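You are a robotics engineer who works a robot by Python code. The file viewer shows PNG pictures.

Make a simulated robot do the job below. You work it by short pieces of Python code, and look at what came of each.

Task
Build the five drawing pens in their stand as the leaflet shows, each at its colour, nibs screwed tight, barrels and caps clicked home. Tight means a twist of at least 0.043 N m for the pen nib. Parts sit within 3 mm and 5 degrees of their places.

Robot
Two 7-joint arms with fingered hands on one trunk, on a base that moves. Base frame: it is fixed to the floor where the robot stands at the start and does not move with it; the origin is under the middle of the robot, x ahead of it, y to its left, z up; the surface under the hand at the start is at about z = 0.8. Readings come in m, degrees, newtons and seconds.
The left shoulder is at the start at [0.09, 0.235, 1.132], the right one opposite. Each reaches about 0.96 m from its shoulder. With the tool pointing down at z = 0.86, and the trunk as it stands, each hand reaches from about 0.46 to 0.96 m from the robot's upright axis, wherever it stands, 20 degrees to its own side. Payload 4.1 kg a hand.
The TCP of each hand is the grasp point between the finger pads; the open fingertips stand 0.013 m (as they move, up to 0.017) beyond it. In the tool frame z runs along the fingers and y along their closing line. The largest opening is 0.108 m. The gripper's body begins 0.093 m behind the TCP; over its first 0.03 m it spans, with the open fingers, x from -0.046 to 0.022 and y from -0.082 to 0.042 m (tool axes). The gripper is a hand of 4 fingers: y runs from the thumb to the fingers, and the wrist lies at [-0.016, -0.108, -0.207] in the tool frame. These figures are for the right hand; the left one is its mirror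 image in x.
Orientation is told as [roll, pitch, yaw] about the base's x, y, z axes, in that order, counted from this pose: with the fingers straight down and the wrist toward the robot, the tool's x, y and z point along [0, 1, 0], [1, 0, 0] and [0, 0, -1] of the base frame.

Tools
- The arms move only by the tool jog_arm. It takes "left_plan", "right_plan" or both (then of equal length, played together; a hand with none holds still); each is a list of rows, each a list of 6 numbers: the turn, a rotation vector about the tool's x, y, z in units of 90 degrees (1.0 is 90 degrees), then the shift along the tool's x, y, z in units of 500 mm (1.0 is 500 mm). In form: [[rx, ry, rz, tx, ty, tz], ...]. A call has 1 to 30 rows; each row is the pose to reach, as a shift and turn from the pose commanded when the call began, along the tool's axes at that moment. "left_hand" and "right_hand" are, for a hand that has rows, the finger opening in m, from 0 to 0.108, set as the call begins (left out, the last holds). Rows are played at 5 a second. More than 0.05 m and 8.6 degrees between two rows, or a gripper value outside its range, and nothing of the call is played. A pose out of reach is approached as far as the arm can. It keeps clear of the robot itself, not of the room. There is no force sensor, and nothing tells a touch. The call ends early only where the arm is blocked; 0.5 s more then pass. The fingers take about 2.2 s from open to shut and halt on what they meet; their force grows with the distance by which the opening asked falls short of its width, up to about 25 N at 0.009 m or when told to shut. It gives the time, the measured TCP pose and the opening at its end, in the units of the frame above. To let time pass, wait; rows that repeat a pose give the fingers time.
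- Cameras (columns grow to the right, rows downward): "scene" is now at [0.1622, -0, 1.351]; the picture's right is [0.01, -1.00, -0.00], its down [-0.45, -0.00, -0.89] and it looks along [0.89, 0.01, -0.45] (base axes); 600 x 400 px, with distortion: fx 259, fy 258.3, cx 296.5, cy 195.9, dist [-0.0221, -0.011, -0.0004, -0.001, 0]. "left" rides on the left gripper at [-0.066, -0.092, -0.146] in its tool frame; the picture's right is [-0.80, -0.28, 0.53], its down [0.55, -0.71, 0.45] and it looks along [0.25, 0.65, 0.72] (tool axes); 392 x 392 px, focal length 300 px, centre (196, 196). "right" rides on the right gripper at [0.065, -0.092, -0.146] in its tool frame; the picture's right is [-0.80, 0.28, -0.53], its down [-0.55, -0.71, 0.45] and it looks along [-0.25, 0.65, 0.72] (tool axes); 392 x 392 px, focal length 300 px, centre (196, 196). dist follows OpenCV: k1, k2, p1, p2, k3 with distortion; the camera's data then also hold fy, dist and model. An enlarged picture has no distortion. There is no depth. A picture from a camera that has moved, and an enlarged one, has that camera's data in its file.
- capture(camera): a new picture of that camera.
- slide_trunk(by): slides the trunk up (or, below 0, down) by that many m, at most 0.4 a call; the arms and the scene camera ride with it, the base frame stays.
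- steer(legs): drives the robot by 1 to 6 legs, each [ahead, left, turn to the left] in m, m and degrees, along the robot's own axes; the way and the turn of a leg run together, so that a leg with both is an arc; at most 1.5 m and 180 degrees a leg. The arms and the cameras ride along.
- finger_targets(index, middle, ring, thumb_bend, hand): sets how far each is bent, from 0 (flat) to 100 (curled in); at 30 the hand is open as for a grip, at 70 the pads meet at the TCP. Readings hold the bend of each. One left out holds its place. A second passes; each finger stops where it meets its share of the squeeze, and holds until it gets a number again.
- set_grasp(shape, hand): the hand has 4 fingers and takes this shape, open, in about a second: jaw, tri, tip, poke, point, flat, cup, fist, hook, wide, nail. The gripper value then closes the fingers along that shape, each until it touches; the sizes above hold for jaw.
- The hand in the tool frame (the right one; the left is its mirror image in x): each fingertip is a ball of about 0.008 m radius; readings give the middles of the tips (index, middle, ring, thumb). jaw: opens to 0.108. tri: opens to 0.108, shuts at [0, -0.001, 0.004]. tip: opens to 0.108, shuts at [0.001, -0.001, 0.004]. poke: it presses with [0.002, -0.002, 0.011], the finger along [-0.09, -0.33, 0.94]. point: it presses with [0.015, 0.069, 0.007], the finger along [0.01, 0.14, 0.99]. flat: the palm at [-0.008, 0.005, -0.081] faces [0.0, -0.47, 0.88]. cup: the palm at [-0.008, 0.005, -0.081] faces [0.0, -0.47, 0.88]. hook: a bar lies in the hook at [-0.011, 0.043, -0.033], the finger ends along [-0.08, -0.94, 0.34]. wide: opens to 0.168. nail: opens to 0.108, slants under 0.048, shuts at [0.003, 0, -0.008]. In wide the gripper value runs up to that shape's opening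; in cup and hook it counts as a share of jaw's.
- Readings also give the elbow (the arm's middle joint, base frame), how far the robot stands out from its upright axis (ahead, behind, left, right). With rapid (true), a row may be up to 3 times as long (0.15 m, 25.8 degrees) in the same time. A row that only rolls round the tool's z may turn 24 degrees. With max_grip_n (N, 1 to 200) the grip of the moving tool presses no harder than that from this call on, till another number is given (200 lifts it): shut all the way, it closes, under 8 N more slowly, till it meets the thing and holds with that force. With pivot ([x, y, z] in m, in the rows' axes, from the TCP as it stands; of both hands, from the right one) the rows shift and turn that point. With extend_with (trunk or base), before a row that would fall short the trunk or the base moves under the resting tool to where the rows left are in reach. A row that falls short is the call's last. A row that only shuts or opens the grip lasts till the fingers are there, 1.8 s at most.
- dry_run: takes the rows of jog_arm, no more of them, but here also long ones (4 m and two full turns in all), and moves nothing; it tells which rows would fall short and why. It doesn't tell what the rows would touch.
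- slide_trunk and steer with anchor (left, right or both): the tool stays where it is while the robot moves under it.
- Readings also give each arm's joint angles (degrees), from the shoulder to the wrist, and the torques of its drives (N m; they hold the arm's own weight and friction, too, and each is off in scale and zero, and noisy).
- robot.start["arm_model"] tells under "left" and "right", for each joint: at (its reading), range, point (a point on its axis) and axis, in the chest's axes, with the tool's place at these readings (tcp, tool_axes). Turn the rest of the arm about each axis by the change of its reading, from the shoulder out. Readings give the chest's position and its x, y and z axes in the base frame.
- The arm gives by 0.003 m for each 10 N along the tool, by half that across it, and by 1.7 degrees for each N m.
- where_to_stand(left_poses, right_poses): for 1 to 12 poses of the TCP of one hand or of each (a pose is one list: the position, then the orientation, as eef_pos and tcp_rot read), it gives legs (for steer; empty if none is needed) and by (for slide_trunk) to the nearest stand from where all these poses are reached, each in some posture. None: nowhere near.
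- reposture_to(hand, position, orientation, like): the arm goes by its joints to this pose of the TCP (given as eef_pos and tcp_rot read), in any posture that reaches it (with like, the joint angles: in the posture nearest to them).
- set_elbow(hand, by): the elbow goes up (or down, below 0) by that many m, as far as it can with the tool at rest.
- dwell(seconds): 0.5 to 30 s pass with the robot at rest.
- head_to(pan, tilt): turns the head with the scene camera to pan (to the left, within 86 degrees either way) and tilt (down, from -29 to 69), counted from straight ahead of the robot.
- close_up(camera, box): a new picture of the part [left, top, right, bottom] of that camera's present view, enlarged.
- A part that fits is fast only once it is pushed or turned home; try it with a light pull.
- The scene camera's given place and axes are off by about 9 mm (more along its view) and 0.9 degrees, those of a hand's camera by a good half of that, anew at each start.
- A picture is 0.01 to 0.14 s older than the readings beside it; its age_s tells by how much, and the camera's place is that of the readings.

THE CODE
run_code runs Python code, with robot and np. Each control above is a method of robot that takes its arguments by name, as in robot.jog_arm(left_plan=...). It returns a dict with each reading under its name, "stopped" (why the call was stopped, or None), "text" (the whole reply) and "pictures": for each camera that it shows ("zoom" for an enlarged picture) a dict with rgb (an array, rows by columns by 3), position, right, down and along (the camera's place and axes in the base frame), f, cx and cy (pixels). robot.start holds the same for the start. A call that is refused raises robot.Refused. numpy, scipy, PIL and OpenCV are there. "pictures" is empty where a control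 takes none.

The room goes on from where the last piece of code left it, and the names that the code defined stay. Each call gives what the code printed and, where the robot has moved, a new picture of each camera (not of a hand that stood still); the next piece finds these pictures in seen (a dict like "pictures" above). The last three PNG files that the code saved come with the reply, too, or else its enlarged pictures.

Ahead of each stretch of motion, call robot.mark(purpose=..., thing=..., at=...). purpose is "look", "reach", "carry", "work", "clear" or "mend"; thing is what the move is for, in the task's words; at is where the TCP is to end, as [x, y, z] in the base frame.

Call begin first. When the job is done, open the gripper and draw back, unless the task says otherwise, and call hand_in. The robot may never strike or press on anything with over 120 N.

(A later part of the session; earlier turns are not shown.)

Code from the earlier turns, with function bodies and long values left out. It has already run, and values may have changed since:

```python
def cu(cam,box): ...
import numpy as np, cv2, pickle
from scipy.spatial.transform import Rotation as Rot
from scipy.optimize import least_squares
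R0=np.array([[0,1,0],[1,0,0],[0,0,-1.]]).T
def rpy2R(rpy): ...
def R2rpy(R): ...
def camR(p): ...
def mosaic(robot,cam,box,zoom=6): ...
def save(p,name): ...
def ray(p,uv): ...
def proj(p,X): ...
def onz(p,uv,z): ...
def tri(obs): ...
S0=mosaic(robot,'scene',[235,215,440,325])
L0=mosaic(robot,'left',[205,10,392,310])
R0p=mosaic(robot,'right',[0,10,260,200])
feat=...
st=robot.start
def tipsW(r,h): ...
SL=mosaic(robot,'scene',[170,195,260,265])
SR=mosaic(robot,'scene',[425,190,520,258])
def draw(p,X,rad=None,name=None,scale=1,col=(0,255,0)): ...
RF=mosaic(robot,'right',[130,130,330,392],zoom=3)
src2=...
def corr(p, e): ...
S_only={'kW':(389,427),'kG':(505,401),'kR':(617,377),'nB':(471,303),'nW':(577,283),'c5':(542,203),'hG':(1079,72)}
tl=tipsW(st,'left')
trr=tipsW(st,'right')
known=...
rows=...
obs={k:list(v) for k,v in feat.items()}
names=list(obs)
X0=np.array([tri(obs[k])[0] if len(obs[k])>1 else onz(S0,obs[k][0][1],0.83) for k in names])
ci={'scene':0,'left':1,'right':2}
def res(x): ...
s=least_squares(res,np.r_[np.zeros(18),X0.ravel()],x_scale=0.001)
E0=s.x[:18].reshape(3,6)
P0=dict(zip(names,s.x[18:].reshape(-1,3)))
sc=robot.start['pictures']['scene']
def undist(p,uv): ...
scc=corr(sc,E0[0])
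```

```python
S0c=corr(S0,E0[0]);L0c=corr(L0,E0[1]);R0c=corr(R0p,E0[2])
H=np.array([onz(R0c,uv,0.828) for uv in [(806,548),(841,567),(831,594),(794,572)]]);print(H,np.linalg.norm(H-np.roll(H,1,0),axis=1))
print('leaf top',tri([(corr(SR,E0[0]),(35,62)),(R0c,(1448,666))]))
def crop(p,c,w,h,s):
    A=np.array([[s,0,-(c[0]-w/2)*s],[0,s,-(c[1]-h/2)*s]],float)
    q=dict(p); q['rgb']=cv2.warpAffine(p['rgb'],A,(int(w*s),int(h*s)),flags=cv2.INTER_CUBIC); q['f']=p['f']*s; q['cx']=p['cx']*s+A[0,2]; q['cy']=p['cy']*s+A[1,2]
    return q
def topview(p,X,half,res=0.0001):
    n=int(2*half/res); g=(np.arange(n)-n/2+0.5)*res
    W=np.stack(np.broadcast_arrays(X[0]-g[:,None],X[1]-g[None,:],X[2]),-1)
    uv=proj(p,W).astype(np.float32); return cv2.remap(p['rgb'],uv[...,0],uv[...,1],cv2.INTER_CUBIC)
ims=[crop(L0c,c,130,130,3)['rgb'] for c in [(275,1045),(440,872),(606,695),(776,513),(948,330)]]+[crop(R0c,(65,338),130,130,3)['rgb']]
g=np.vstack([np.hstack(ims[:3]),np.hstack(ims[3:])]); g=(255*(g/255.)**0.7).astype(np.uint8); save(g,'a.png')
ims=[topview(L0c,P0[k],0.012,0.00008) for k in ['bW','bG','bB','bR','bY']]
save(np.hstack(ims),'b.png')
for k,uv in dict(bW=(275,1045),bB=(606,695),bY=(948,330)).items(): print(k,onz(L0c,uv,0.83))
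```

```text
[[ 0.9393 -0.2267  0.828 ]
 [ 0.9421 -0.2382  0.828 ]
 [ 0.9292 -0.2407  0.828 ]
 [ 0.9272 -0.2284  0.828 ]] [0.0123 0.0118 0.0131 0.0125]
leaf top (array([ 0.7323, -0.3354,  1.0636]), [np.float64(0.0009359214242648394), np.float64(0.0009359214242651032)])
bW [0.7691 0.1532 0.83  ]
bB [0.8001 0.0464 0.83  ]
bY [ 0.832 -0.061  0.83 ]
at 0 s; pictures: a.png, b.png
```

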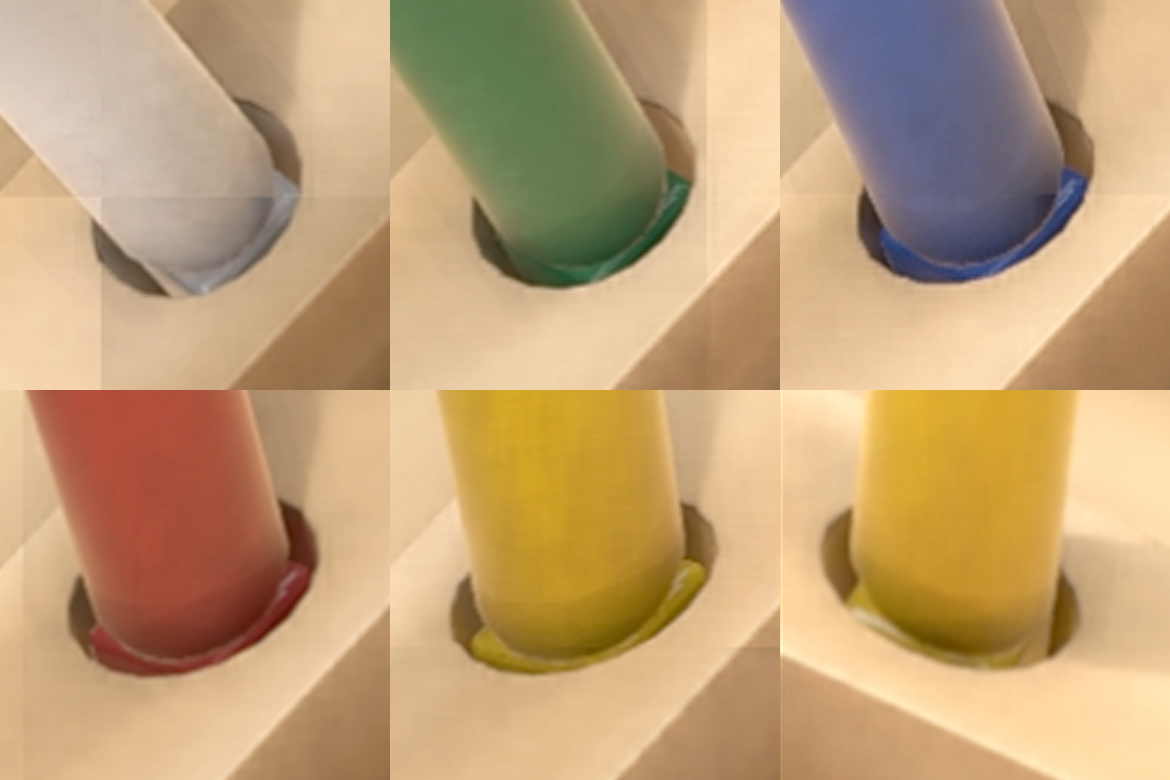

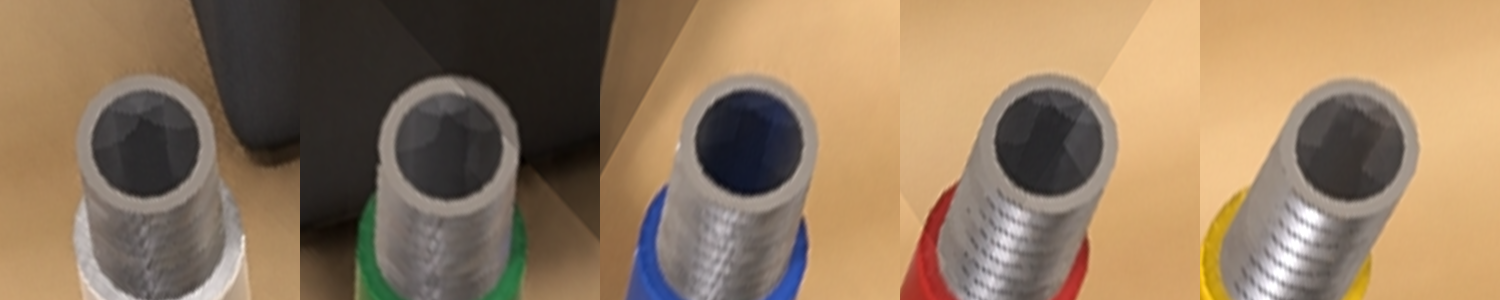

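```python
src3=r'''
AM=robot.start['arm_model']
def fk(h,q,full=False):
    m=AM[h]; R=np.eye(3); t=np.zeros(3); pts=[];axs=[]
    for i in range(7):
        a=np.array(m['axis'][i]);a=a/np.linalg.norm(a); p=np.array(m['point'][i])
        pts.append(R@p+t); axs.append(R@a)
        th=np.radians(q[i]-m['at'][i]); K=np.array([[0,-a[2],a[1]],[a[2],0,-a[0]],[-a[1],a[0],0]])
        Ri=np.eye(3)+np.sin(th)*K+(1-np.cos(th))*K@K
        t=t+R@(p-Ri@p); R=R@Ri
    P=R@np.array(m['tcp'])+t; Rt=R@np.array(m['tool_axes']).T
    return (P,Rt,np.array(pts),np.array(axs)) if full else (P,Rt)
def ik(h,P,R,q0,it=60,marg=4):
    q=np.array(q0,float); rg=np.array(AM[h]['range']); lo,hi=rg[:,0]+marg,rg[:,1]-marg
    for _ in range(it):
        p,r,pts,axs=fk(h,q,True)
        e=np.r_[P-p,0.3*Rot.from_matrix(R@r.T).as_rotvec()]
        if np.linalg.norm(e)<3e-4: return q,True
        J=np.vstack([np.cross(axs,p-pts).T,0.3*axs.T])
        w=np.ones(7)
        for _2 in range(3):
            Jw=J*w; dq=np.degrees(w*(Jw.T@np.linalg.solve(Jw@Jw.T+2e-4*np.eye(6),e)))
            bad=((q<=lo+1e-6)&(dq<0))|((q>=hi-1e-6)&(dq>0))
            if not bad.any(): break
            w[bad]=0
        dq*=min(1,15/np.abs(dq).max()); q=np.clip(q+dq,lo,hi)
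    return q,False
def Rz(d): return Rot.from_euler('z',d,degrees=True).as_matrix()
'''
open('h.py','a').write(src3); exec(src3)
def yawrange(h,base,dz,X,q0,y0):
    C=np.array([base[0],base[1],1.1173+dz]);Rb=Rz(base[2])
    Pc=Rb.T@(X-C)
    q,ok=ik(h,Pc,Rb.T@Rz(y0)@R0,q0,150)
    if not ok: return None
    out=[]
    for s_ in (-1,1):
        qq=q.copy();y=y0
        while abs(y-y0)<200:
            q2,ok=ik(h,Pc,Rb.T@Rz(y+s_*10)@R0,qq)
            if not ok: break
            qq=q2;y+=s_*10
        out.append(y)
    p,r,pts,_=fk(h,q,True)
    return out,np.round(q),np.round(Rb@pts[3]+C,2)
qL=st['left_joint angles'];qR=st['right_joint angles']
for base in [(0.1,-0.1,0),(0.15,-0.15,0),(0.2,-0.2,-10),(0.15,-0.1,-25),(0.2,-0.25,17)]:
  for dz in (0,0.15):
    print(base,dz,'edge gap',round(0.376-0.956*base[0]-0.292*base[1],3))
    for k,z in (('hR',0.9),('hG',0.9),('kB',0.83)):
        X=P0[k].copy();X[2]=z
        print('   ',k,yawrange('left',base,dz,X,qL,-30))
print(robot.where_to_stand(left_poses=[[0.969,-0.44,0.9,0,0,-80],[0.969,-0.44,0.9,0,0,20],[0.934,-0.234,0.9,0,0,-80],[0.934,-0.234,0.9,0,0,20],[0.622,0.109,0.83,0,0,-10],[0.77,0.153,0.87,0,0,-10]]))
```

```text
(0.1, -0.1, 0) 0 edge gap 0.31
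    hR ([-30, -10], array([ 89.,  -1., -65.,  27.,  70., -53.,  17.]), array([ 0.54, -0.01,  1.11]))
    hG None
    kB ([-230, 70], array([ 37.,  68., -52., 137.,  42., -64.,  48.]), array([0.35, 0.46, 1.02]))
(0.1, -0.1, 0) 0.15 edge gap 0.31
    hR None
    hG None
    kB ([-230, 70], array([ 29.,  60., -65., 122.,  22., -50.,  50.]), array([0.34, 0.44, 1.1 ]))
(0.15, -0.15, 0) 0 edge gap 0.276
    hR ([-80, 40], array([ 79.,  19., -65.,  68.,  57., -62.,  38.]), array([0.62, 0.08, 1.07]))
    hG None
    kB None
(0.15, -0.15, 0) 0.15 edge gap 0.276
    hR ([-60, 30], array([ 70.,  12., -73.,  57.,  51., -48.,  37.]), array([0.6 , 0.06, 1.15]))
    hG None
    kB ([-230, 90], array([ 14.,  65., -53., 128.,  23., -49.,  42.]), array([0.31, 0.42, 1.1 ]))
(0.2, -0.2, -10) 0 edge gap 0.243
    hR ([-140, 110], array([ 66.,  43., -60.,  99.,  51., -70.,  49.]), array([0.68, 0.13, 1.05]))
    hG ([-80, 20], array([ 81.,  13., -67.,  60.,  53., -64.,  47.]), array([ 0.69, -0.09,  1.08]))
    kB None
(0.2, -0.2, -10) 0.15 edge gap 0.243
    hR ([-120, 90], array([ 56.,  38., -67.,  90.,  39., -58.,  51.]), array([0.66, 0.12, 1.12]))
    hG ([-60, 10], array([ 72.,   6., -74.,  47.,  47., -50.,  47.]), array([ 0.66, -0.11,  1.15]))
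    kB ([-230, 110], array([-21.,  18.,  11., 137.,  36., -82., -17.]), array([0.22, 0.16, 0.92]))
(0.15, -0.1, -25) 0 edge gap 0.262
    hR ([-130, 90], array([ 64.,  49., -57.,  94.,  50., -71.,  53.]), array([0.7 , 0.14, 1.06]))
    hG ([-50, -10], array([ 83.,  15., -65.,  40.,  56., -60.,  41.]), array([ 0.66, -0.11,  1.09]))
    kB None
(0.15, -0.1, -25) 0.15 edge gap 0.262
    hR ([-110, 80], array([ 54.,  43., -63.,  85.,  39., -58.,  55.]), array([0.68, 0.13, 1.13]))
    hG None
    kB ([-230, 90], array([-12.,  -8.,  28., 140.,  20., -95., -31.]), array([0.25, 0.07, 0.89]))
(0.2, -0.25, 17) 0 edge gap 0.258
    hR ([-80, 60], array([ 82.,  11., -67.,  71.,  61., -60.,  31.]), array([0.59, 0.06, 1.08]))
    hG None
    kB ([-230, 30], array([ 39.,  74., -54., 136.,  56., -52.,  27.]), array([0.26, 0.38, 1.05]))
(0.2, -0.25, 17) 0.15 edge gap 0.258
    hR ([-60, 40], array([ 72.,   5., -76.,  61.,  55., -47.,  30.]), array([0.57, 0.03, 1.15]))
    hG None
    kB ([-230, 110], array([ 31.,  65., -66., 122.,  37., -40.,  28.]), array([0.26, 0.35, 1.13]))
{'stopped': None, 'text': 'legs: [[0.375, -0.3, 0.0]]\nby: 0.0', 'legs': [[0.375, -0.3, 0.0]], 'by': 0.0, 'pictures': {}}
at 0 s; pictures: scene
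```

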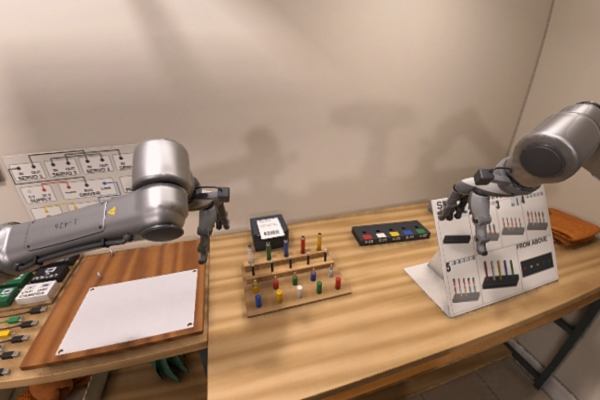

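```python
robot.mark(purpose='look',thing='room for the base at the table',at=st['left_eef_pos'])
r=robot.head_to(pan=-10,tilt=60); print(r['text'])
sc1=r['pictures']['scene']; print({k:v for k,v in sc1.items() if k!='rgb'})
save(cv2.resize((255*(sc1['rgb']/255.)**0.7).astype(np.uint8),None,fx=2,fy=2,interpolation=cv2.INTER_CUBIC),'a.png')
```

```text
t: 1.4
left_eef_pos: [0.6069, 0.188, 1.029]
left_tcp_rot: [0.1, 0.1, 0.1]
left_opening: 0.1075
left_shape: jaw
left_bend: [30.0, 30.0, 30.0, 30.0]
left_fingertips: [[-0.0084, 0.0609, 0.0043], [0.0103, 0.062, 0.004], [0.0285, 0.0623, -0.0007], [0.0072, -0.0607, 0.0013]]
left_joint angles: [68.8, 62.1, -48.6, 129.6, 60.9, -94.8, 75.8]
left_joint torques: [19.4, 8.71, 7.14, -0.78, -1.39, 0.27, 0.29]
left_elbow: [0.3654, 0.5021, 1.1251]
right_eef_pos: [0.5883, -0.33, 1.066]
right_tcp_rot: [0.0, 0.0, 0.0]
right_opening: 0.1079
right_shape: jaw
right_bend: [30.0, 30.0, 30.0, 30.0]
right_fingertips: [[0.0087, 0.0611, 0.0037], [-0.0103, 0.0625, 0.0036], [-0.0281, 0.0619, -0.0002], [-0.0069, -0.0613, 0.0021]]
right_joint angles: [54.3, 73.9, -18.7, 106.3, -108.3, 92.8, -144.1]
right_joint torques: [16.13, 13.63, 10.76, 0.54, 0.26, -1.01, 0.04]
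right_elbow: [0.2823, -0.5694, 1.12]
trunk travel left (down, up): [-0.625, 0.315]
robot x, y, heading: [-0.0003, 0.0001, 0.2]
stands out: [0.689, 0.289, 0.577, 0.65]
chest position: [0.0054, -0.0001, 1.1173]
chest axes: [[1.0, 0.0, -0.004], [0.0, 1.0, 0.0006], [0.004, -0.0006, 1.0]]
head pan, tilt: [-9.9, 59.9]
Traceback (most recent call last):
  File "code11", line 4, in <module>
    sc1=r['pictures']['scene']; print({k:v for k,v in sc1.items() if k!='rgb'})
        ~~~~~~~~~~~~~^^^^^^^^^
KeyError: 'scene'
at 1 s; pictures: scene
```

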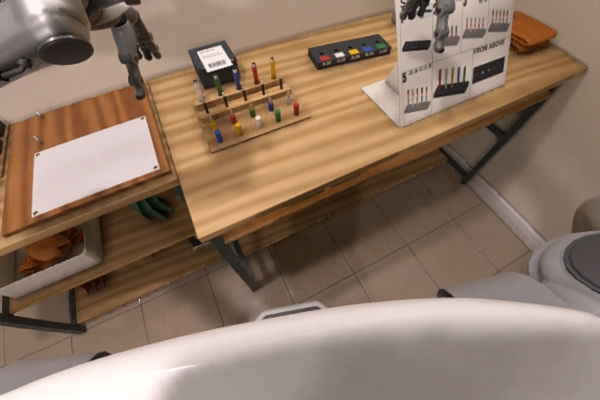

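```python
sc1=seen['scene']; print({k:v for k,v in sc1.items() if k!='rgb'})
save(cv2.resize((255*(sc1['rgb']/255.)**0.7).astype(np.uint8),None,fx=2.5,fy=2.5,interpolation=cv2.INTER_CUBIC),'a.png')
S1=mosaic(robot,'scene',[185,30,400,160]); save(S1,'S1.png')
```

```text
{'position': array([ 0.1299, -0.0137,  1.2957]), 'right': array([-0.1723, -0.985 ,  0.0001]), 'down': array([-0.8544,  0.1494, -0.4977]), 'along': array([ 0.4902, -0.0859, -0.8674]), 'f': 259.0, 'cx': 296.5, 'cy': 195.9, 'fy': 258.3, 'dist': array([-0.0221, -0.011 , -0.0004, -0.001 ,  0.    ]), 'model': 'radial', 'age_s': 0.048}
at 1 s; pictures: a.png, S1.png
```

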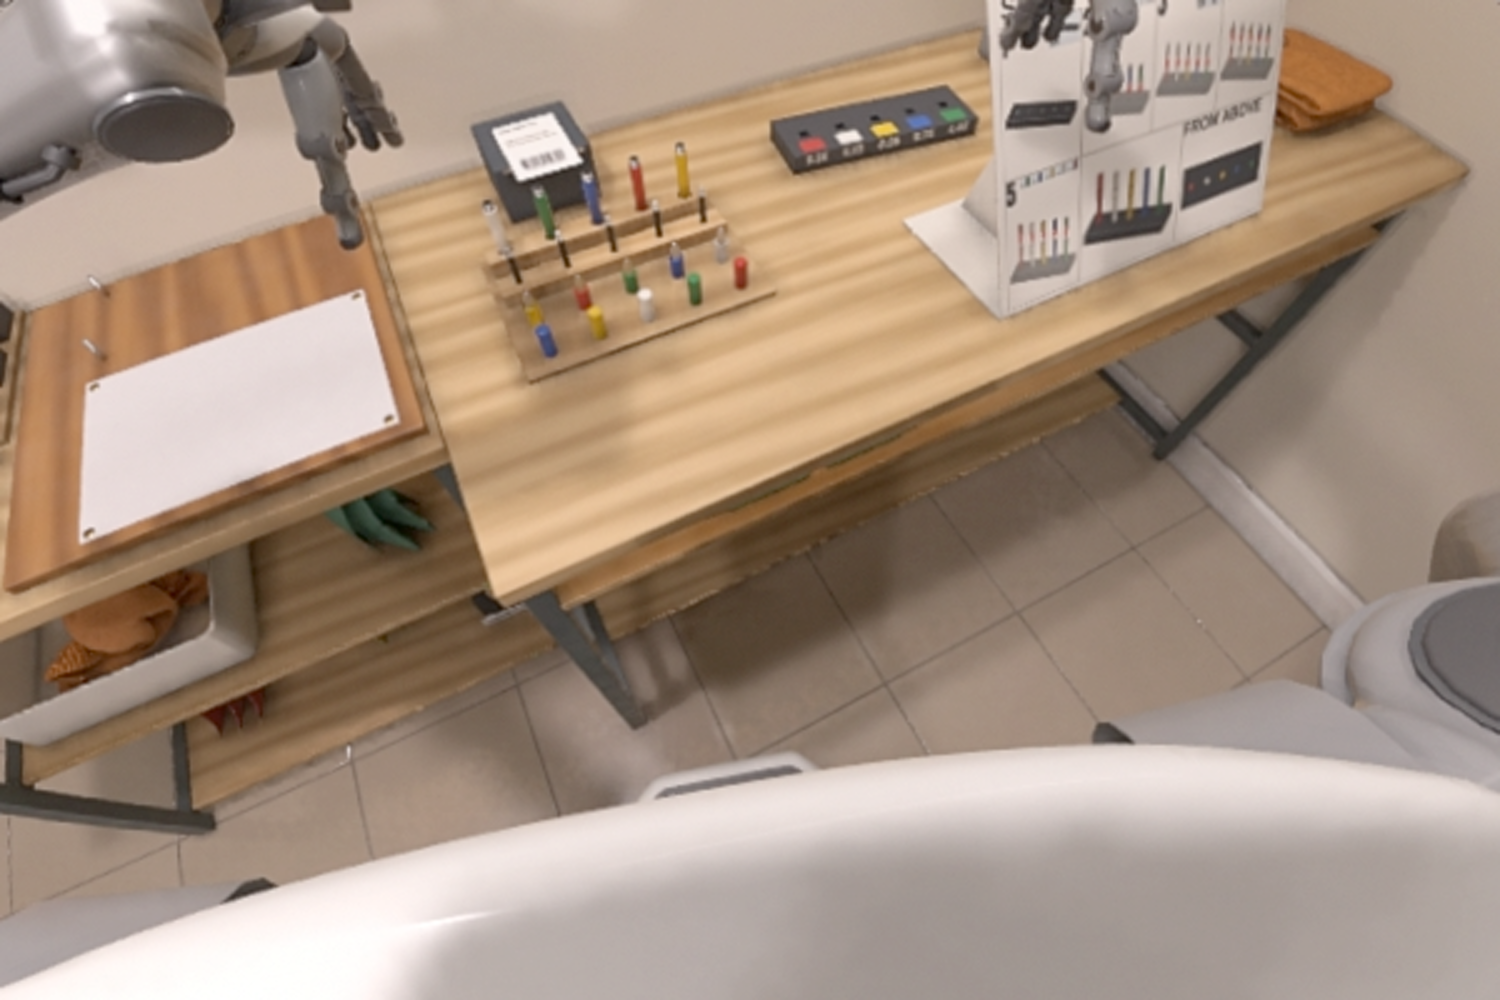

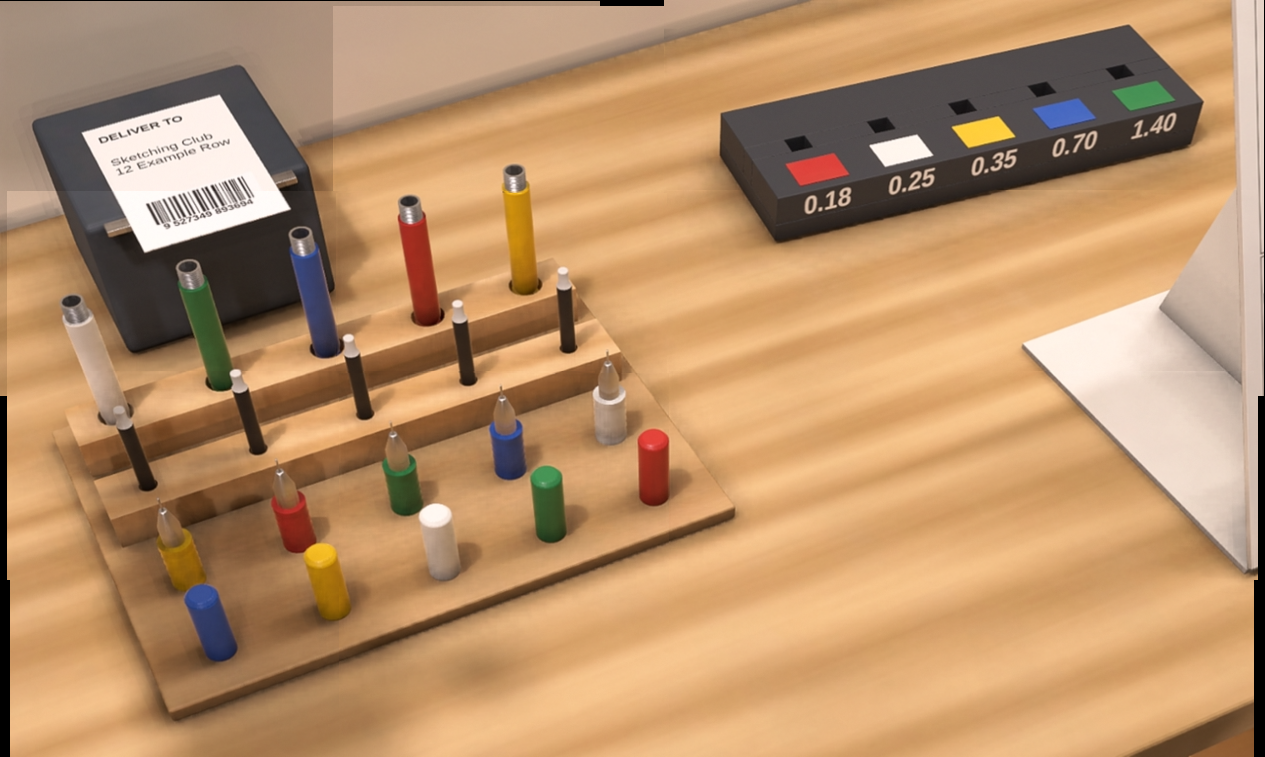

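```python
s1c=corr(sc1,E0[0])
def g(uv,z): return onz(s1c,undist(sc1,np.array(uv)/2.5),z)
for n,uv,z in [('cornerL',(497,597),0.803),('cornerR',(1467,170),0.803),('legL',(640,727),0),('legR',(1160,460),0),('legLtop',(545,597),0.75),('shelfR z.1',(1118,402),0.1),('shelfL z.1',(615,638),0.1),('shelfR z.15',(1118,402),0.15),('beamL .7',(565,608),0.7),('beamR .7',(1375,232),0.7),('beamL .65',(565,608),0.65),('beamR .65',(1375,232),0.65),('base .3',(795,752),0.3),('base .3',(665,775),0.3),('base .9',(795,752),0.9),('base .9',(665,775),0.9),('wallfloor',(1350,630),0),('wallfloor2',(1190,470),0)]:
    X=g(uv,z); print(n,X,'n',round(0.956*X[0]+0.292*X[1],3),'t',round(-0.292*X[0]+0.956*X[1],3))
S1c=corr(S1,E0[0])
print('printer',[onz(S1c,uv,0.803) for uv in [(135,351),(334,292)]], tri([(S0c,(240*0+316,70)),(L0c,(385,380))]))
```

```text
cornerL [0.3573 0.1633 0.803 ] n 0.389 t 0.052
cornerR [ 0.7677 -1.1812  0.803 ] n 0.389 t -1.353
legL [0.395  0.1534 0.    ] n 0.422 t 0.031
legR [ 0.7942 -1.1589  0.    ] n 0.421 t -1.34
legLtop [0.3733 0.1366 0.75  ] n 0.397 t 0.022
shelfR z.1 [ 0.9152 -1.0538  0.1   ] n 0.567 t -1.275
shelfL z.1 [0.5481 0.1729 0.1   ] n 0.575 t 0.005
shelfR z.15 [ 0.8828 -1.0111  0.15  ] n 0.549 t -1.224
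beamL .7 [0.3797 0.1298 0.7   ] n 0.401 t 0.013
beamR .7 [ 0.7648 -1.1007  0.7   ] n 0.41 t -1.276
beamL .65 [0.4003 0.1412 0.65  ] n 0.424 t 0.018
beamR .65 [ 0.8163 -1.1883  0.65  ] n 0.433 t -1.374
base .3 [ 0.2581 -0.1072  0.3   ] n 0.215 t -0.178
base .3 [0.2598 0.0864 0.3   ] n 0.274 t 0.007
base .9 [ 0.1794 -0.0511  0.9   ] n 0.157 t -0.101
base .9 [0.1801 0.0288 0.9   ] n 0.181 t -0.025
wallfloor [ 0.3151 -1.3627  0.    ] n -0.097 t -1.395
wallfloor2 [ 0.7542 -1.2182  0.    ] n 0.365 t -1.385
printer [array([0.8541, 0.152 , 0.803 ]), array([0.8852, 0.0423, 0.803 ])] (array([0.8687, 0.0453, 0.8917]), [np.float64(0.003112662433580827), np.float64(0.0031126624335806206)])
at 1 s; pictures: none, as the robot has not moved
```

```python
nv=np.array([0.956,0.292]);tv=np.array([-0.292,0.956])
def ik2(h,P,R,q0,pref,it=40):
    # damped IK with a null-space pull toward pref
    q=np.array(q0,float); rg=np.array(AM[h]['range']); lo,hi=rg[:,0]+5,rg[:,1]-5
    for i in range(it):
        p,r,pts,axs=fk(h,q,True)
        e=np.r_[P-p,0.3*Rot.from_matrix(R@r.T).as_rotvec()]
        J=np.vstack([np.cross(axs,p-pts).T,0.3*axs.T])
        Ji=J.T@np.linalg.inv(J@J.T+1e-4*np.eye(6))
        u=(q-(lo+hi)/2)/((hi-lo)/2); gq=-20*u**7+0.1*(pref-q)*np.array([1,1,1,0,0,0,0])
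        dq=np.degrees(Ji@e)+((np.eye(7)-Ji@J)@gq if i<it-10 else 0)
        dq*=min(1,12/(np.abs(dq).max()+1e-9)); q=np.clip(q+dq,lo,hi)
    p,r=fk(h,q)
    return q,np.linalg.norm(np.r_[P-p,0.3*Rot.from_matrix(R@r.T).as_rotvec()])<1e-3
pref=np.array(qL)
def yr(base,dz,X,y0):
    C=np.array([base[0],base[1],1.1173+dz]);Rb=Rz(base[2]);Pc=Rb.T@(X-C)
    q,ok=ik2('left',Pc,Rb.T@Rz(y0)@R0,qL,pref,70)
    if not ok: return None
    out=[]
    for s_ in (-1,1):
        qq=q.copy();y=y0
        while abs(y-y0)<120:
            q2,ok=ik2('left',Pc,Rb.T@Rz(y+s_*15)@R0,qq,pref,20)
            if not ok: break
            qq=q2;y+=s_*15
        out.append(y)
    return out,np.round(q).astype(int).tolist(),np.round(fk('left',q,True)[2][3],2).tolist()
import time;t0=time.time()
for n_,t_,hd in [(0.15,-0.38,0),(0.15,-0.45,0),(0.15,-0.45,-15),(0.1,-0.45,-15),(0.1,-0.55,0),(0.1,-0.5,-25)]:
  base=list(n_*nv+t_*tv)+[hd]
  for dz in (0.1,0.2):
    print((n_,t_),np.round(base,3),dz)
    for k,z in (('hR',0.9),('hG',0.9),('kB',0.83),('kR',0.83)):
        X=P0[k].copy();X[2]=z
        print('   ',k,yr(base,dz,X,-45 if k[0]=='h' else -15))
print(time.time()-t0)
```

```text
(0.15, -0.38) [ 0.254 -0.319  0.   ] 0.1
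    hR ([-165, 75], [58, 44, -63, 102, 57, -55, 24], [0.39, 0.43, -0.11])
    hG ([-90, 60], [68, 17, -67, 76, 52, -57, 29], [0.45, 0.24, -0.12])
    kB ([-135, 15], [22, 104, -84, 126, -31, -19, 114], [0.1, 0.62, 0.07])
    kR None
(0.15, -0.38) [ 0.254 -0.319  0.   ] 0.2
    hR ([-135, 75], [51, 39, -66, 93, 50, -47, 22], [0.38, 0.41, -0.17])
    hG ([-90, 45], [62, 11, -69, 66, 47, -48, 25], [0.42, 0.22, -0.17])
    kB ([-135, 90], [12, 90, -77, 113, -37, -20, 115], [0.11, 0.62, -0.03])
    kR ([-135, 45], [24, 62, -80, 126, -5, -58, 82], [0.2, 0.55, -0.18])
(0.15, -0.45) [ 0.275 -0.386  0.   ] 0.1
    hR ([-165, 75], [54, 54, -61, 107, 60, -52, 21], [0.35, 0.49, -0.1])
    hG ([-120, 75], [64, 27, -66, 89, 51, -58, 31], [0.44, 0.32, -0.12])
    kB None
    kR None
(0.15, -0.45) [ 0.275 -0.386  0.   ] 0.2
    hR ([-165, 75], [48, 48, -65, 99, 53, -44, 19], [0.34, 0.47, -0.15])
    hG ([-105, 75], [57, 22, -69, 80, 45, -50, 28], [0.41, 0.3, -0.18])
    kB ([-135, 105], [-20, 87, -40, 105, -40, -5, 110], [0.03, 0.62, -0.04])
    kR ([-135, 45], [21, 72, -81, 126, -10, -47, 87], [0.17, 0.59, -0.13])
(0.15, -0.45) [  0.275  -0.386 -15.   ] 0.1
    hR ([-165, 75], [43, 77, -61, 119, 56, -42, 33], [0.24, 0.58, -0.04])
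    hG ([-165, 75], [55, 48, -63, 104, 47, -58, 41], [0.37, 0.45, -0.11])
    kB None
    kR None
(0.15, -0.45) [  0.275  -0.386 -15.   ] 0.2
    hR ([-165, 75], [37, 69, -66, 110, 44, -35, 34], [0.24, 0.57, -0.1])
    hG ([-150, 75], [49, 43, -67, 95, 39, -50, 40], [0.36, 0.44, -0.17])
    kB None
    kR ([-135, 60], [10, 85, -84, 127, -30, -47, 114], [0.1, 0.62, -0.06])
(0.1, -0.45) [  0.227  -0.401 -15.   ] 0.1
    hR ([-165, 75], [46, 74, -60, 110, 65, -42, 22], [0.26, 0.57, -0.05])
    hG ([-135, 75], [57, 47, -62, 95, 53, -55, 33], [0.38, 0.45, -0.11])
    kB None
    kR ([-135, -15], [21, 100, -85, 136, -17, -41, 110], [0.1, 0.62, 0.04])
(0.1, -0.45) [  0.227  -0.401 -15.   ] 0.2
    hR ([-165, 75], [40, 67, -64, 101, 56, -34, 22], [0.26, 0.56, -0.1])
    hG ([-120, 75], [51, 41, -65, 87, 46, -47, 31], [0.37, 0.43, -0.16])
    kB None
    kR ([-135, 60], [13, 86, -81, 122, -24, -40, 112], [0.11, 0.62, -0.05])
(0.1, -0.55) [ 0.256 -0.497  0.   ] 0.1
    hR ([-165, 75], [52, 62, -59, 101, 75, -48, 3], [0.32, 0.53, -0.07])
    hG ([-120, 75], [61, 38, -63, 93, 58, -55, 21], [0.41, 0.39, -0.12])
    kB ([-135, -15], [29, 110, -84, 117, 106, 4, -18], [0.08, 0.61, 0.11])
    kR ([-135, 30], [27, 96, -80, 129, -2, -28, 88], [0.13, 0.62, 0.02])
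(0.1, -0.55) [ 0.256 -0.497  0.   ] 0.2
    hR ([-135, 75], [46, 56, -62, 93, 70, -40, 0], [0.32, 0.51, -0.12])
    hG ([-105, 75], [54, 33, -66, 84, 53, -47, 18], [0.4, 0.37, -0.17])
    kB ([-135, 105], [-20, 86, -37, 95, 8, 6, 63], [0.03, 0.62, -0.04])
    kR ([-135, 90], [19, 83, -78, 115, -14, -26, 93], [0.14, 0.61, -0.06])
(0.1, -0.5) [  0.242  -0.449 -25.   ] 0.1
    hR ([-165, 75], [38, 97, -69, 117, 65, -22, 27], [0.15, 0.61, 0.05])
    hG ([-165, 75], [47, 69, -60, 110, 52, -48, 41], [0.28, 0.56, -0.07])
    kB ([-135, 30], [22, 119, -119, 121, 96, 41, -5], [0.04, 0.59, 0.15])
    kR ([-30, 0], [15, 114, -97, 128, -53, -35, 151], [0.06, 0.6, 0.12])
(0.1, -0.5) [  0.242  -0.449 -25.   ] 0.2
    hR ([-165, 75], [30, 87, -70, 107, 47, -17, 37], [0.17, 0.61, -0.02])
    hG ([-165, 75], [41, 63, -64, 101, 42, -41, 42], [0.28, 0.54, -0.12])
    kB None
    kR ([-30, 75], [0, 97, -83, 116, -51, -39, 147], [0.07, 0.62, 0.02])
15.5090913772583
at 1 s; pictures: none, as the robot has not moved
```

```python
base=[0.26,-0.339,-5]
for k,z,y0 in (('hR',0.9,-30),('hG',0.9,-30),('kB',0.83,-30),('kR',0.83,-30),('nW',0.82,-30),('bW',0.87,-30),('bY',0.95,-30)):
    X=P0[k].copy();X[2]=z; print('   ',k,yr(base,0.19,X,y0))
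robot.mark(purpose='reach',thing='pen barrels and stand',at=[0.607,0.188,1.219])
r=robot.slide_trunk(by=0.19); print(r['text'])
```

```text
hR ([-150, 90], [47, 48, -67, 102, 35, -52, 48], [0.34, 0.47, -0.16])
    hG ([-105, 60], [58, 21, -70, 79, 33, -57, 52], [0.41, 0.29, -0.18])
    kB ([-150, 90], [-29, 86, -32, 109, -30, -1, 90], [0.0, 0.62, -0.04])
    kR ([-150, 45], [23, 74, -82, 127, -9, -41, 79], [0.17, 0.59, -0.11])
    nW ([-150, 45], [24, 72, -78, 121, -1, -36, 73], [0.18, 0.59, -0.12])
    bW ([-150, 90], [23, 94, -74, 108, 53, -4, 25], [0.13, 0.62, 0.01])
    bY ([-150, 75], [37, 80, -67, 124, 38, -38, 49], [0.21, 0.6, -0.04])
t: 4.3
left_eef_pos: [0.6079, 0.1885, 1.2184]
left_tcp_rot: [0.1, 0.1, 0.1]
left_opening: 0.1075
left_shape: jaw
left_bend: [30.0, 30.0, 30.0, 30.0]
left_fingertips: [[-0.0084, 0.0609, 0.0043], [0.0103, 0.062, 0.004], [0.0285, 0.0623, -0.0007], [0.0072, -0.0607, 0.0013]]
left_joint angles: [69.0, 62.1, -48.3, 129.7, 61.2, -95.2, 75.8]
left_joint torques: [20.21, 8.76, 7.77, -0.08, -1.29, 0.22, 0.28]
left_elbow: [0.3678, 0.5014, 1.3137]
right_eef_pos: [0.5888, -0.3307, 1.2549]
right_tcp_rot: [0.0, 0.1, 0.0]
right_opening: 0.1079
right_shape: jaw
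right_bend: [30.0, 30.0, 30.0, 30.0]
right_fingertips: [[0.0087, 0.0611, 0.0037], [-0.0103, 0.0625, 0.0036], [-0.0281, 0.0619, -0.0002], [-0.0069, -0.0613, 0.0021]]
right_joint angles: [54.4, 73.9, -18.5, 106.2, -108.2, 93.1, -144.3]
right_joint torques: [16.68, 14.58, 10.97, 0.48, 0.35, -0.8, 0.01]
right_elbow: [0.283, -0.5692, 1.3107]
trunk travel left (down, up): [-0.815, 0.125]
robot x, y, heading: [-0.0003, 0.0001, 0.2]
stands out: [0.69, 0.289, 0.576, 0.65]
chest position: [0.0056, -0.0011, 1.305]
chest axes: [[1.0, 0.0, -0.0044], [0.0, 1.0, 0.0006], [0.0044, -0.0006, 1.0]]
head pan, tilt: [-9.9, 59.9]
at 4 s; pictures: scene, right, left
```

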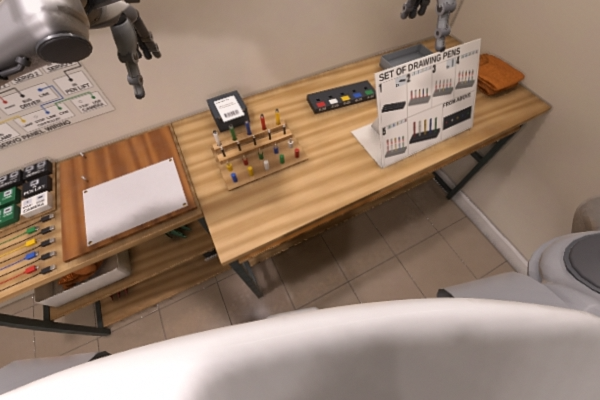

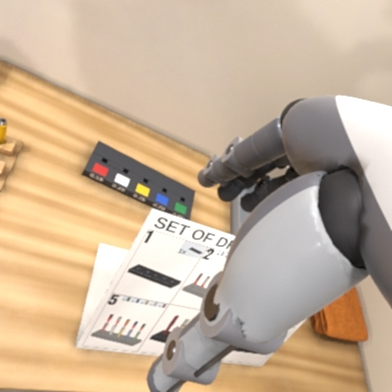

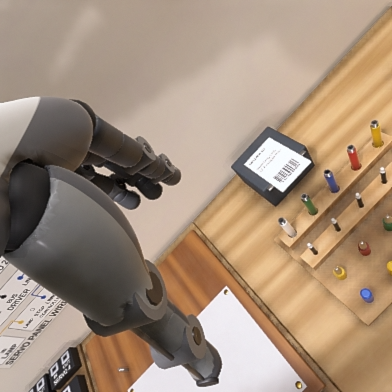

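```python
rd2=r
LF=mosaic(robot,'scene',[370,35,490,170]); save(cv2.resize(LF['rgb'],None,fx=1.6,fy=1.6,interpolation=cv2.INTER_CUBIC),'a.png')
S2=mosaic(robot,'scene',[200,75,385,195]); save(S2,'S2.png')
L2=mosaic(robot,'left',[265,110,392,320]); save(L2,'L2.png')
R2=mosaic(robot,'right',[0,105,205,225])
```

```text
at 4 s; pictures: a.png, S2.png, L2.png
```

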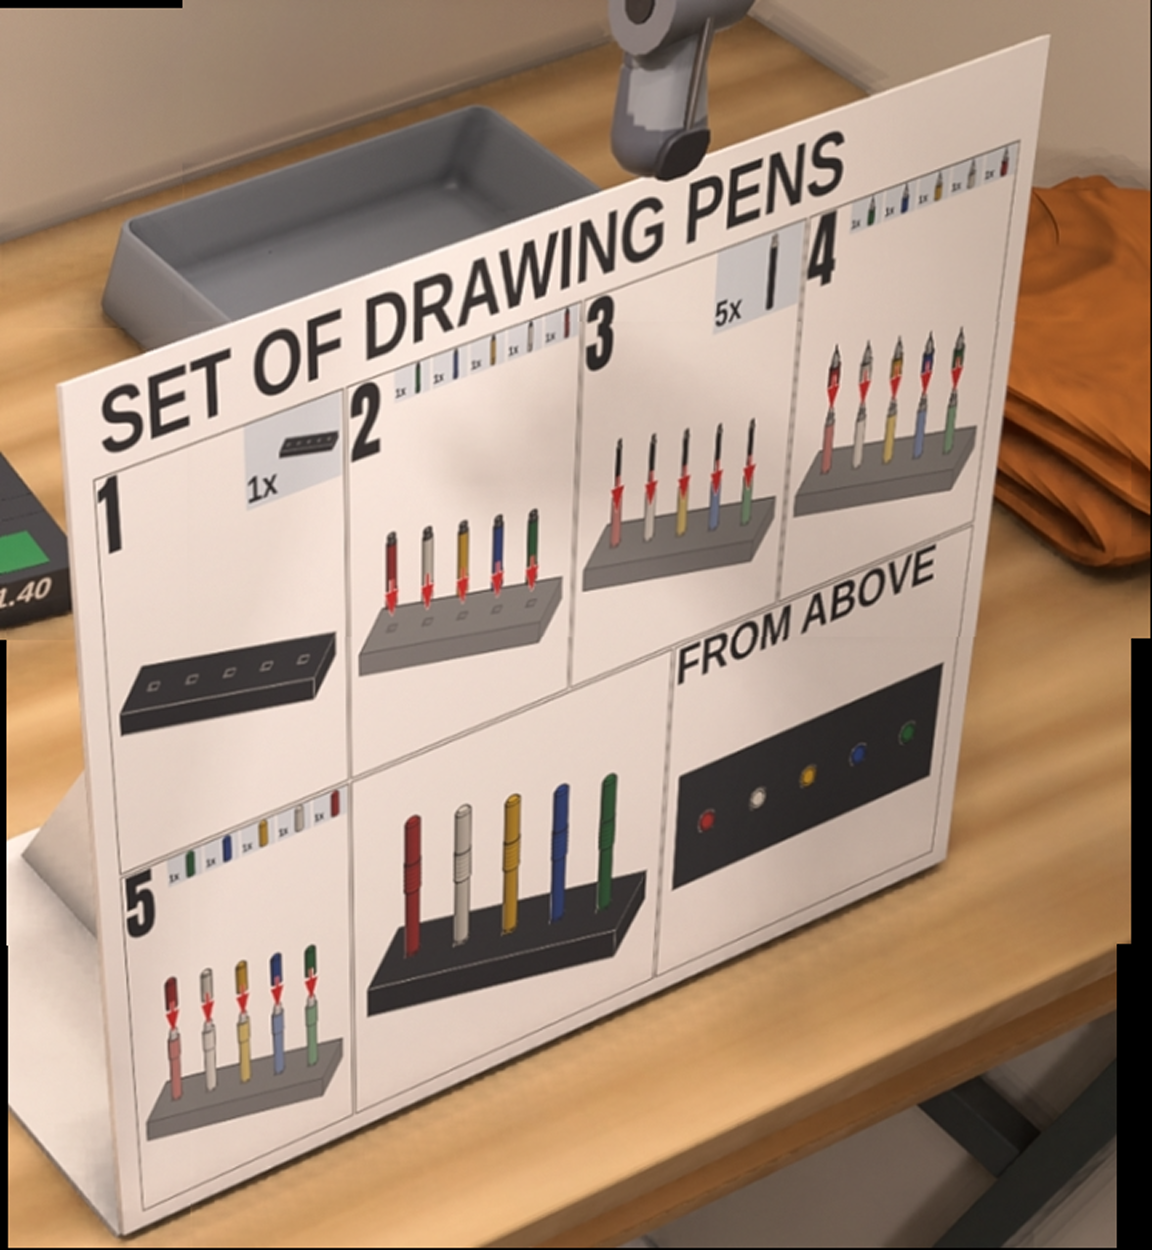

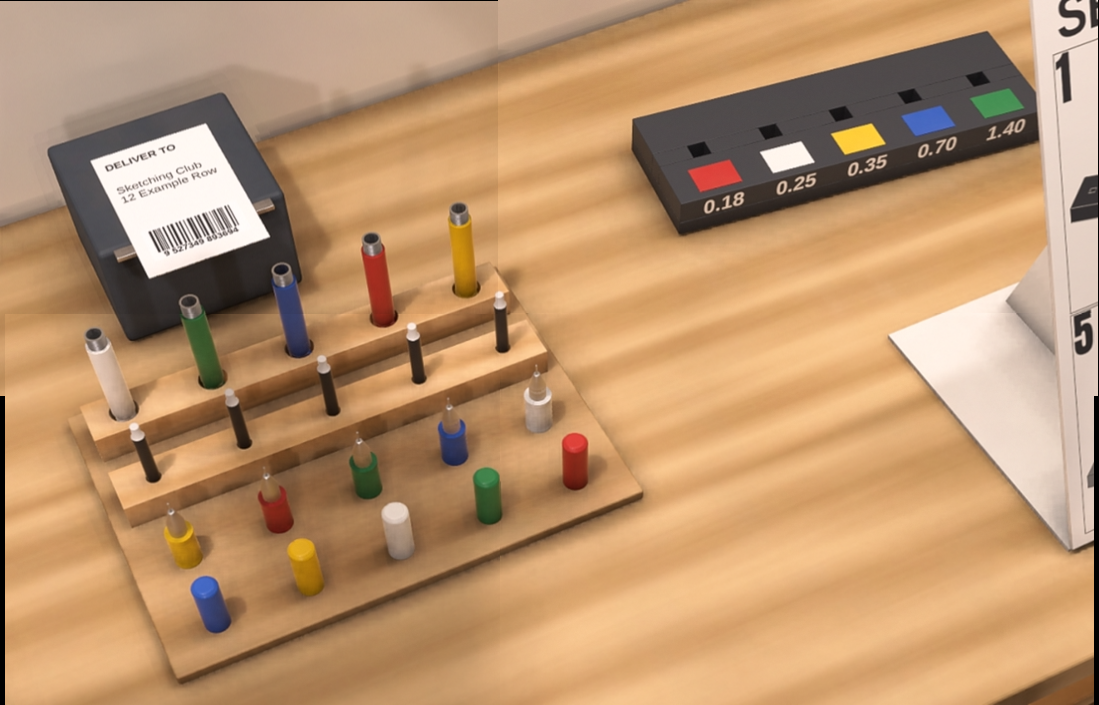

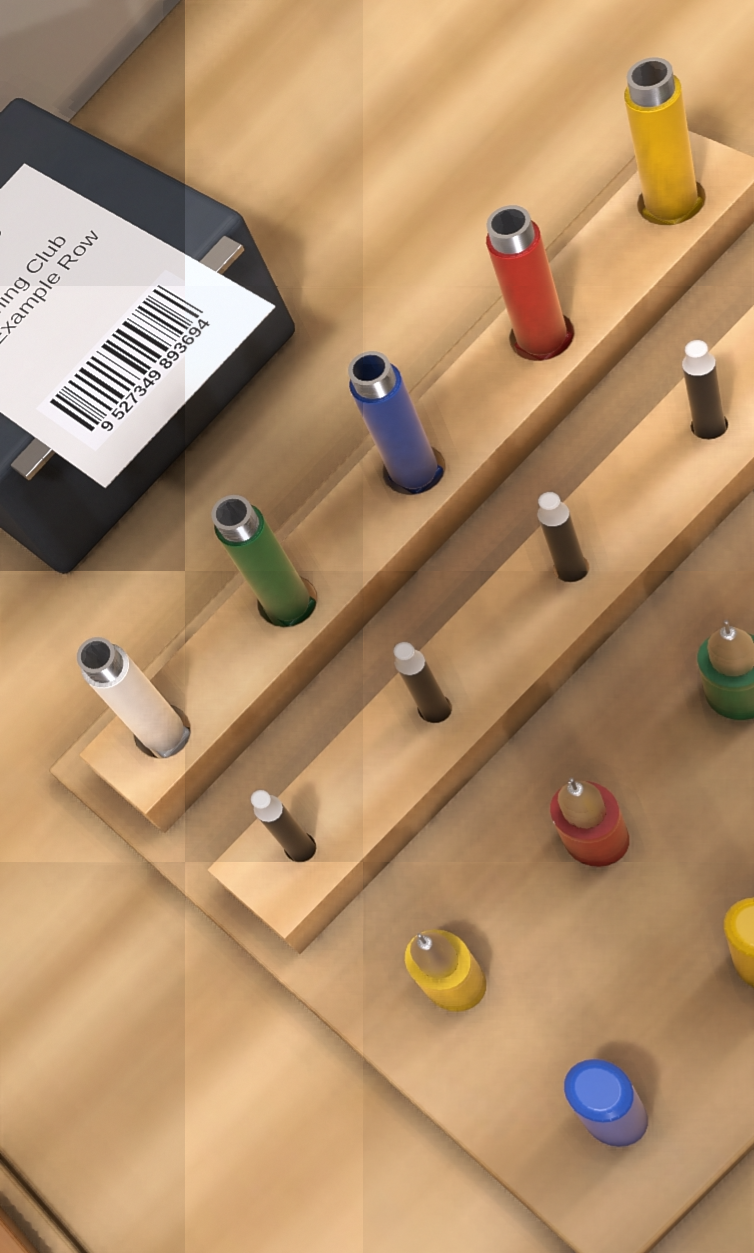

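```python
robot.mark(purpose='reach',thing='pen barrels and stand',at=[0.872,-0.205,1.218])
r=robot.steer(legs=[[0.05,-0.25,0],[0.2,-0.09,-5]]); print(r['stopped'],r['robot x, y, heading'],r['t'])
r=robot.head_to(pan=27,tilt=50); print(r['text']); cur=r
```

```text
None [0.2538, -0.3487, -4.7] 8.3
t: 9.8
left_eef_pos: [0.8735, -0.2165, 1.2198]
left_tcp_rot: [0.1, 0.0, -4.9]
left_opening: 0.1075
left_shape: jaw
left_bend: [30.0, 30.0, 30.0, 30.0]
left_fingertips: [[-0.0084, 0.0609, 0.0043], [0.0103, 0.062, 0.004], [0.0285, 0.0623, -0.0007], [0.0072, -0.0607, 0.0013]]
left_joint angles: [69.0, 62.1, -48.3, 129.7, 61.2, -95.2, 75.8]
left_joint torques: [19.61, 8.19, 7.77, -1.03, -1.37, 0.21, 0.28]
left_elbow: [0.6603, 0.1182, 1.3136]
right_eef_pos: [0.8097, -0.7318, 1.2557]
right_tcp_rot: [0.2, 0.2, -5.0]
right_opening: 0.1079
right_shape: jaw
right_bend: [30.0, 30.0, 30.0, 30.0]
right_fingertips: [[0.0087, 0.0611, 0.0037], [-0.0103, 0.0625, 0.0036], [-0.0281, 0.0619, -0.0002], [-0.0069, -0.0613, 0.0021]]
right_joint angles: [54.5, 74.0, -18.5, 106.2, -108.1, 93.2, -144.2]
right_joint torques: [16.67, 13.49, 10.07, -0.18, 0.22, -1.02, 0.12]
right_elbow: [0.484, -0.9425, 1.3111]
trunk travel left (down, up): [-0.812, 0.128]
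robot x, y, heading: [0.2537, -0.3486, -4.7]
stands out: [0.689, 0.289, 0.576, 0.65]
chest position: [0.2569, -0.3533, 1.3054]
chest axes: [[0.9964, -0.0851, -0.0039], [0.0851, 0.9964, 0.0005], [0.0039, -0.0009, 1.0]]
head pan, tilt: [27.0, 50.0]
at 10 s; pictures: scene, right, left
```

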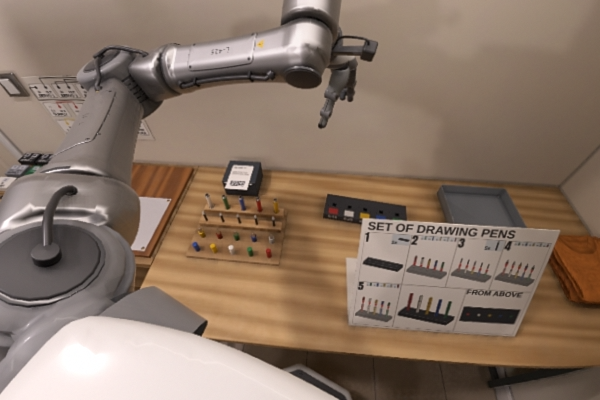

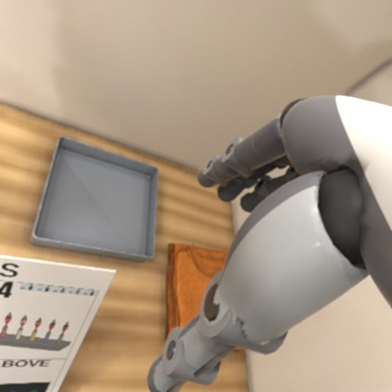

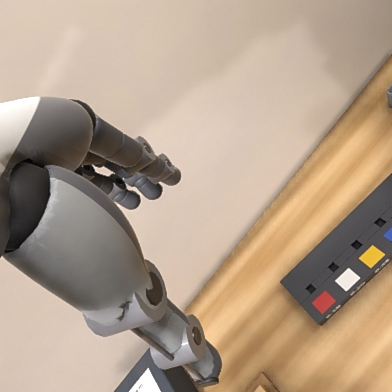

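```python
robot.mark(purpose='reach',thing='green pen barrel',at=[0.7856,0.0997,0.875])
r=robot.set_grasp(shape='tri',hand='left'); cur=r
print({k:v for k,v in r.items() if k.startswith('left')})
S3=mosaic(robot,'scene',[180,180,412,272]); save(S3,'S3.png')
L3=mosaic(robot,'left',[272,200,392,330]); save(L3,'L3.png')
SH=mosaic(robot,'scene',[290,35,390,135]); save(SH,'a.png')
```

```text
{'left_eef_pos': [0.8735, -0.2165, 1.2198], 'left_tcp_rot': [0.1, 0.0, -4.9], 'left_opening': 0.1052, 'left_shape': 'tri', 'left_bend': [30.0, 30.0, 92.0, 31.0], 'left_fingertips': [[-0.0099, 0.0615, 0.0039], [0.0103, 0.062, 0.004], [0.027, -0.0079, -0.0541], [0.0072, -0.0607, 0.0013]], 'left_joint angles': [69.0, 62.1, -48.3, 129.7, 61.2, -95.2, 75.8], 'left_joint torques': [20.19, 8.41, 7.34, -1.0, -1.38, 0.3, 0.27], 'left_elbow': [0.6603, 0.1182, 1.3136]}
at 11 s; pictures: scene, S3.png, L3.png, a.png
```

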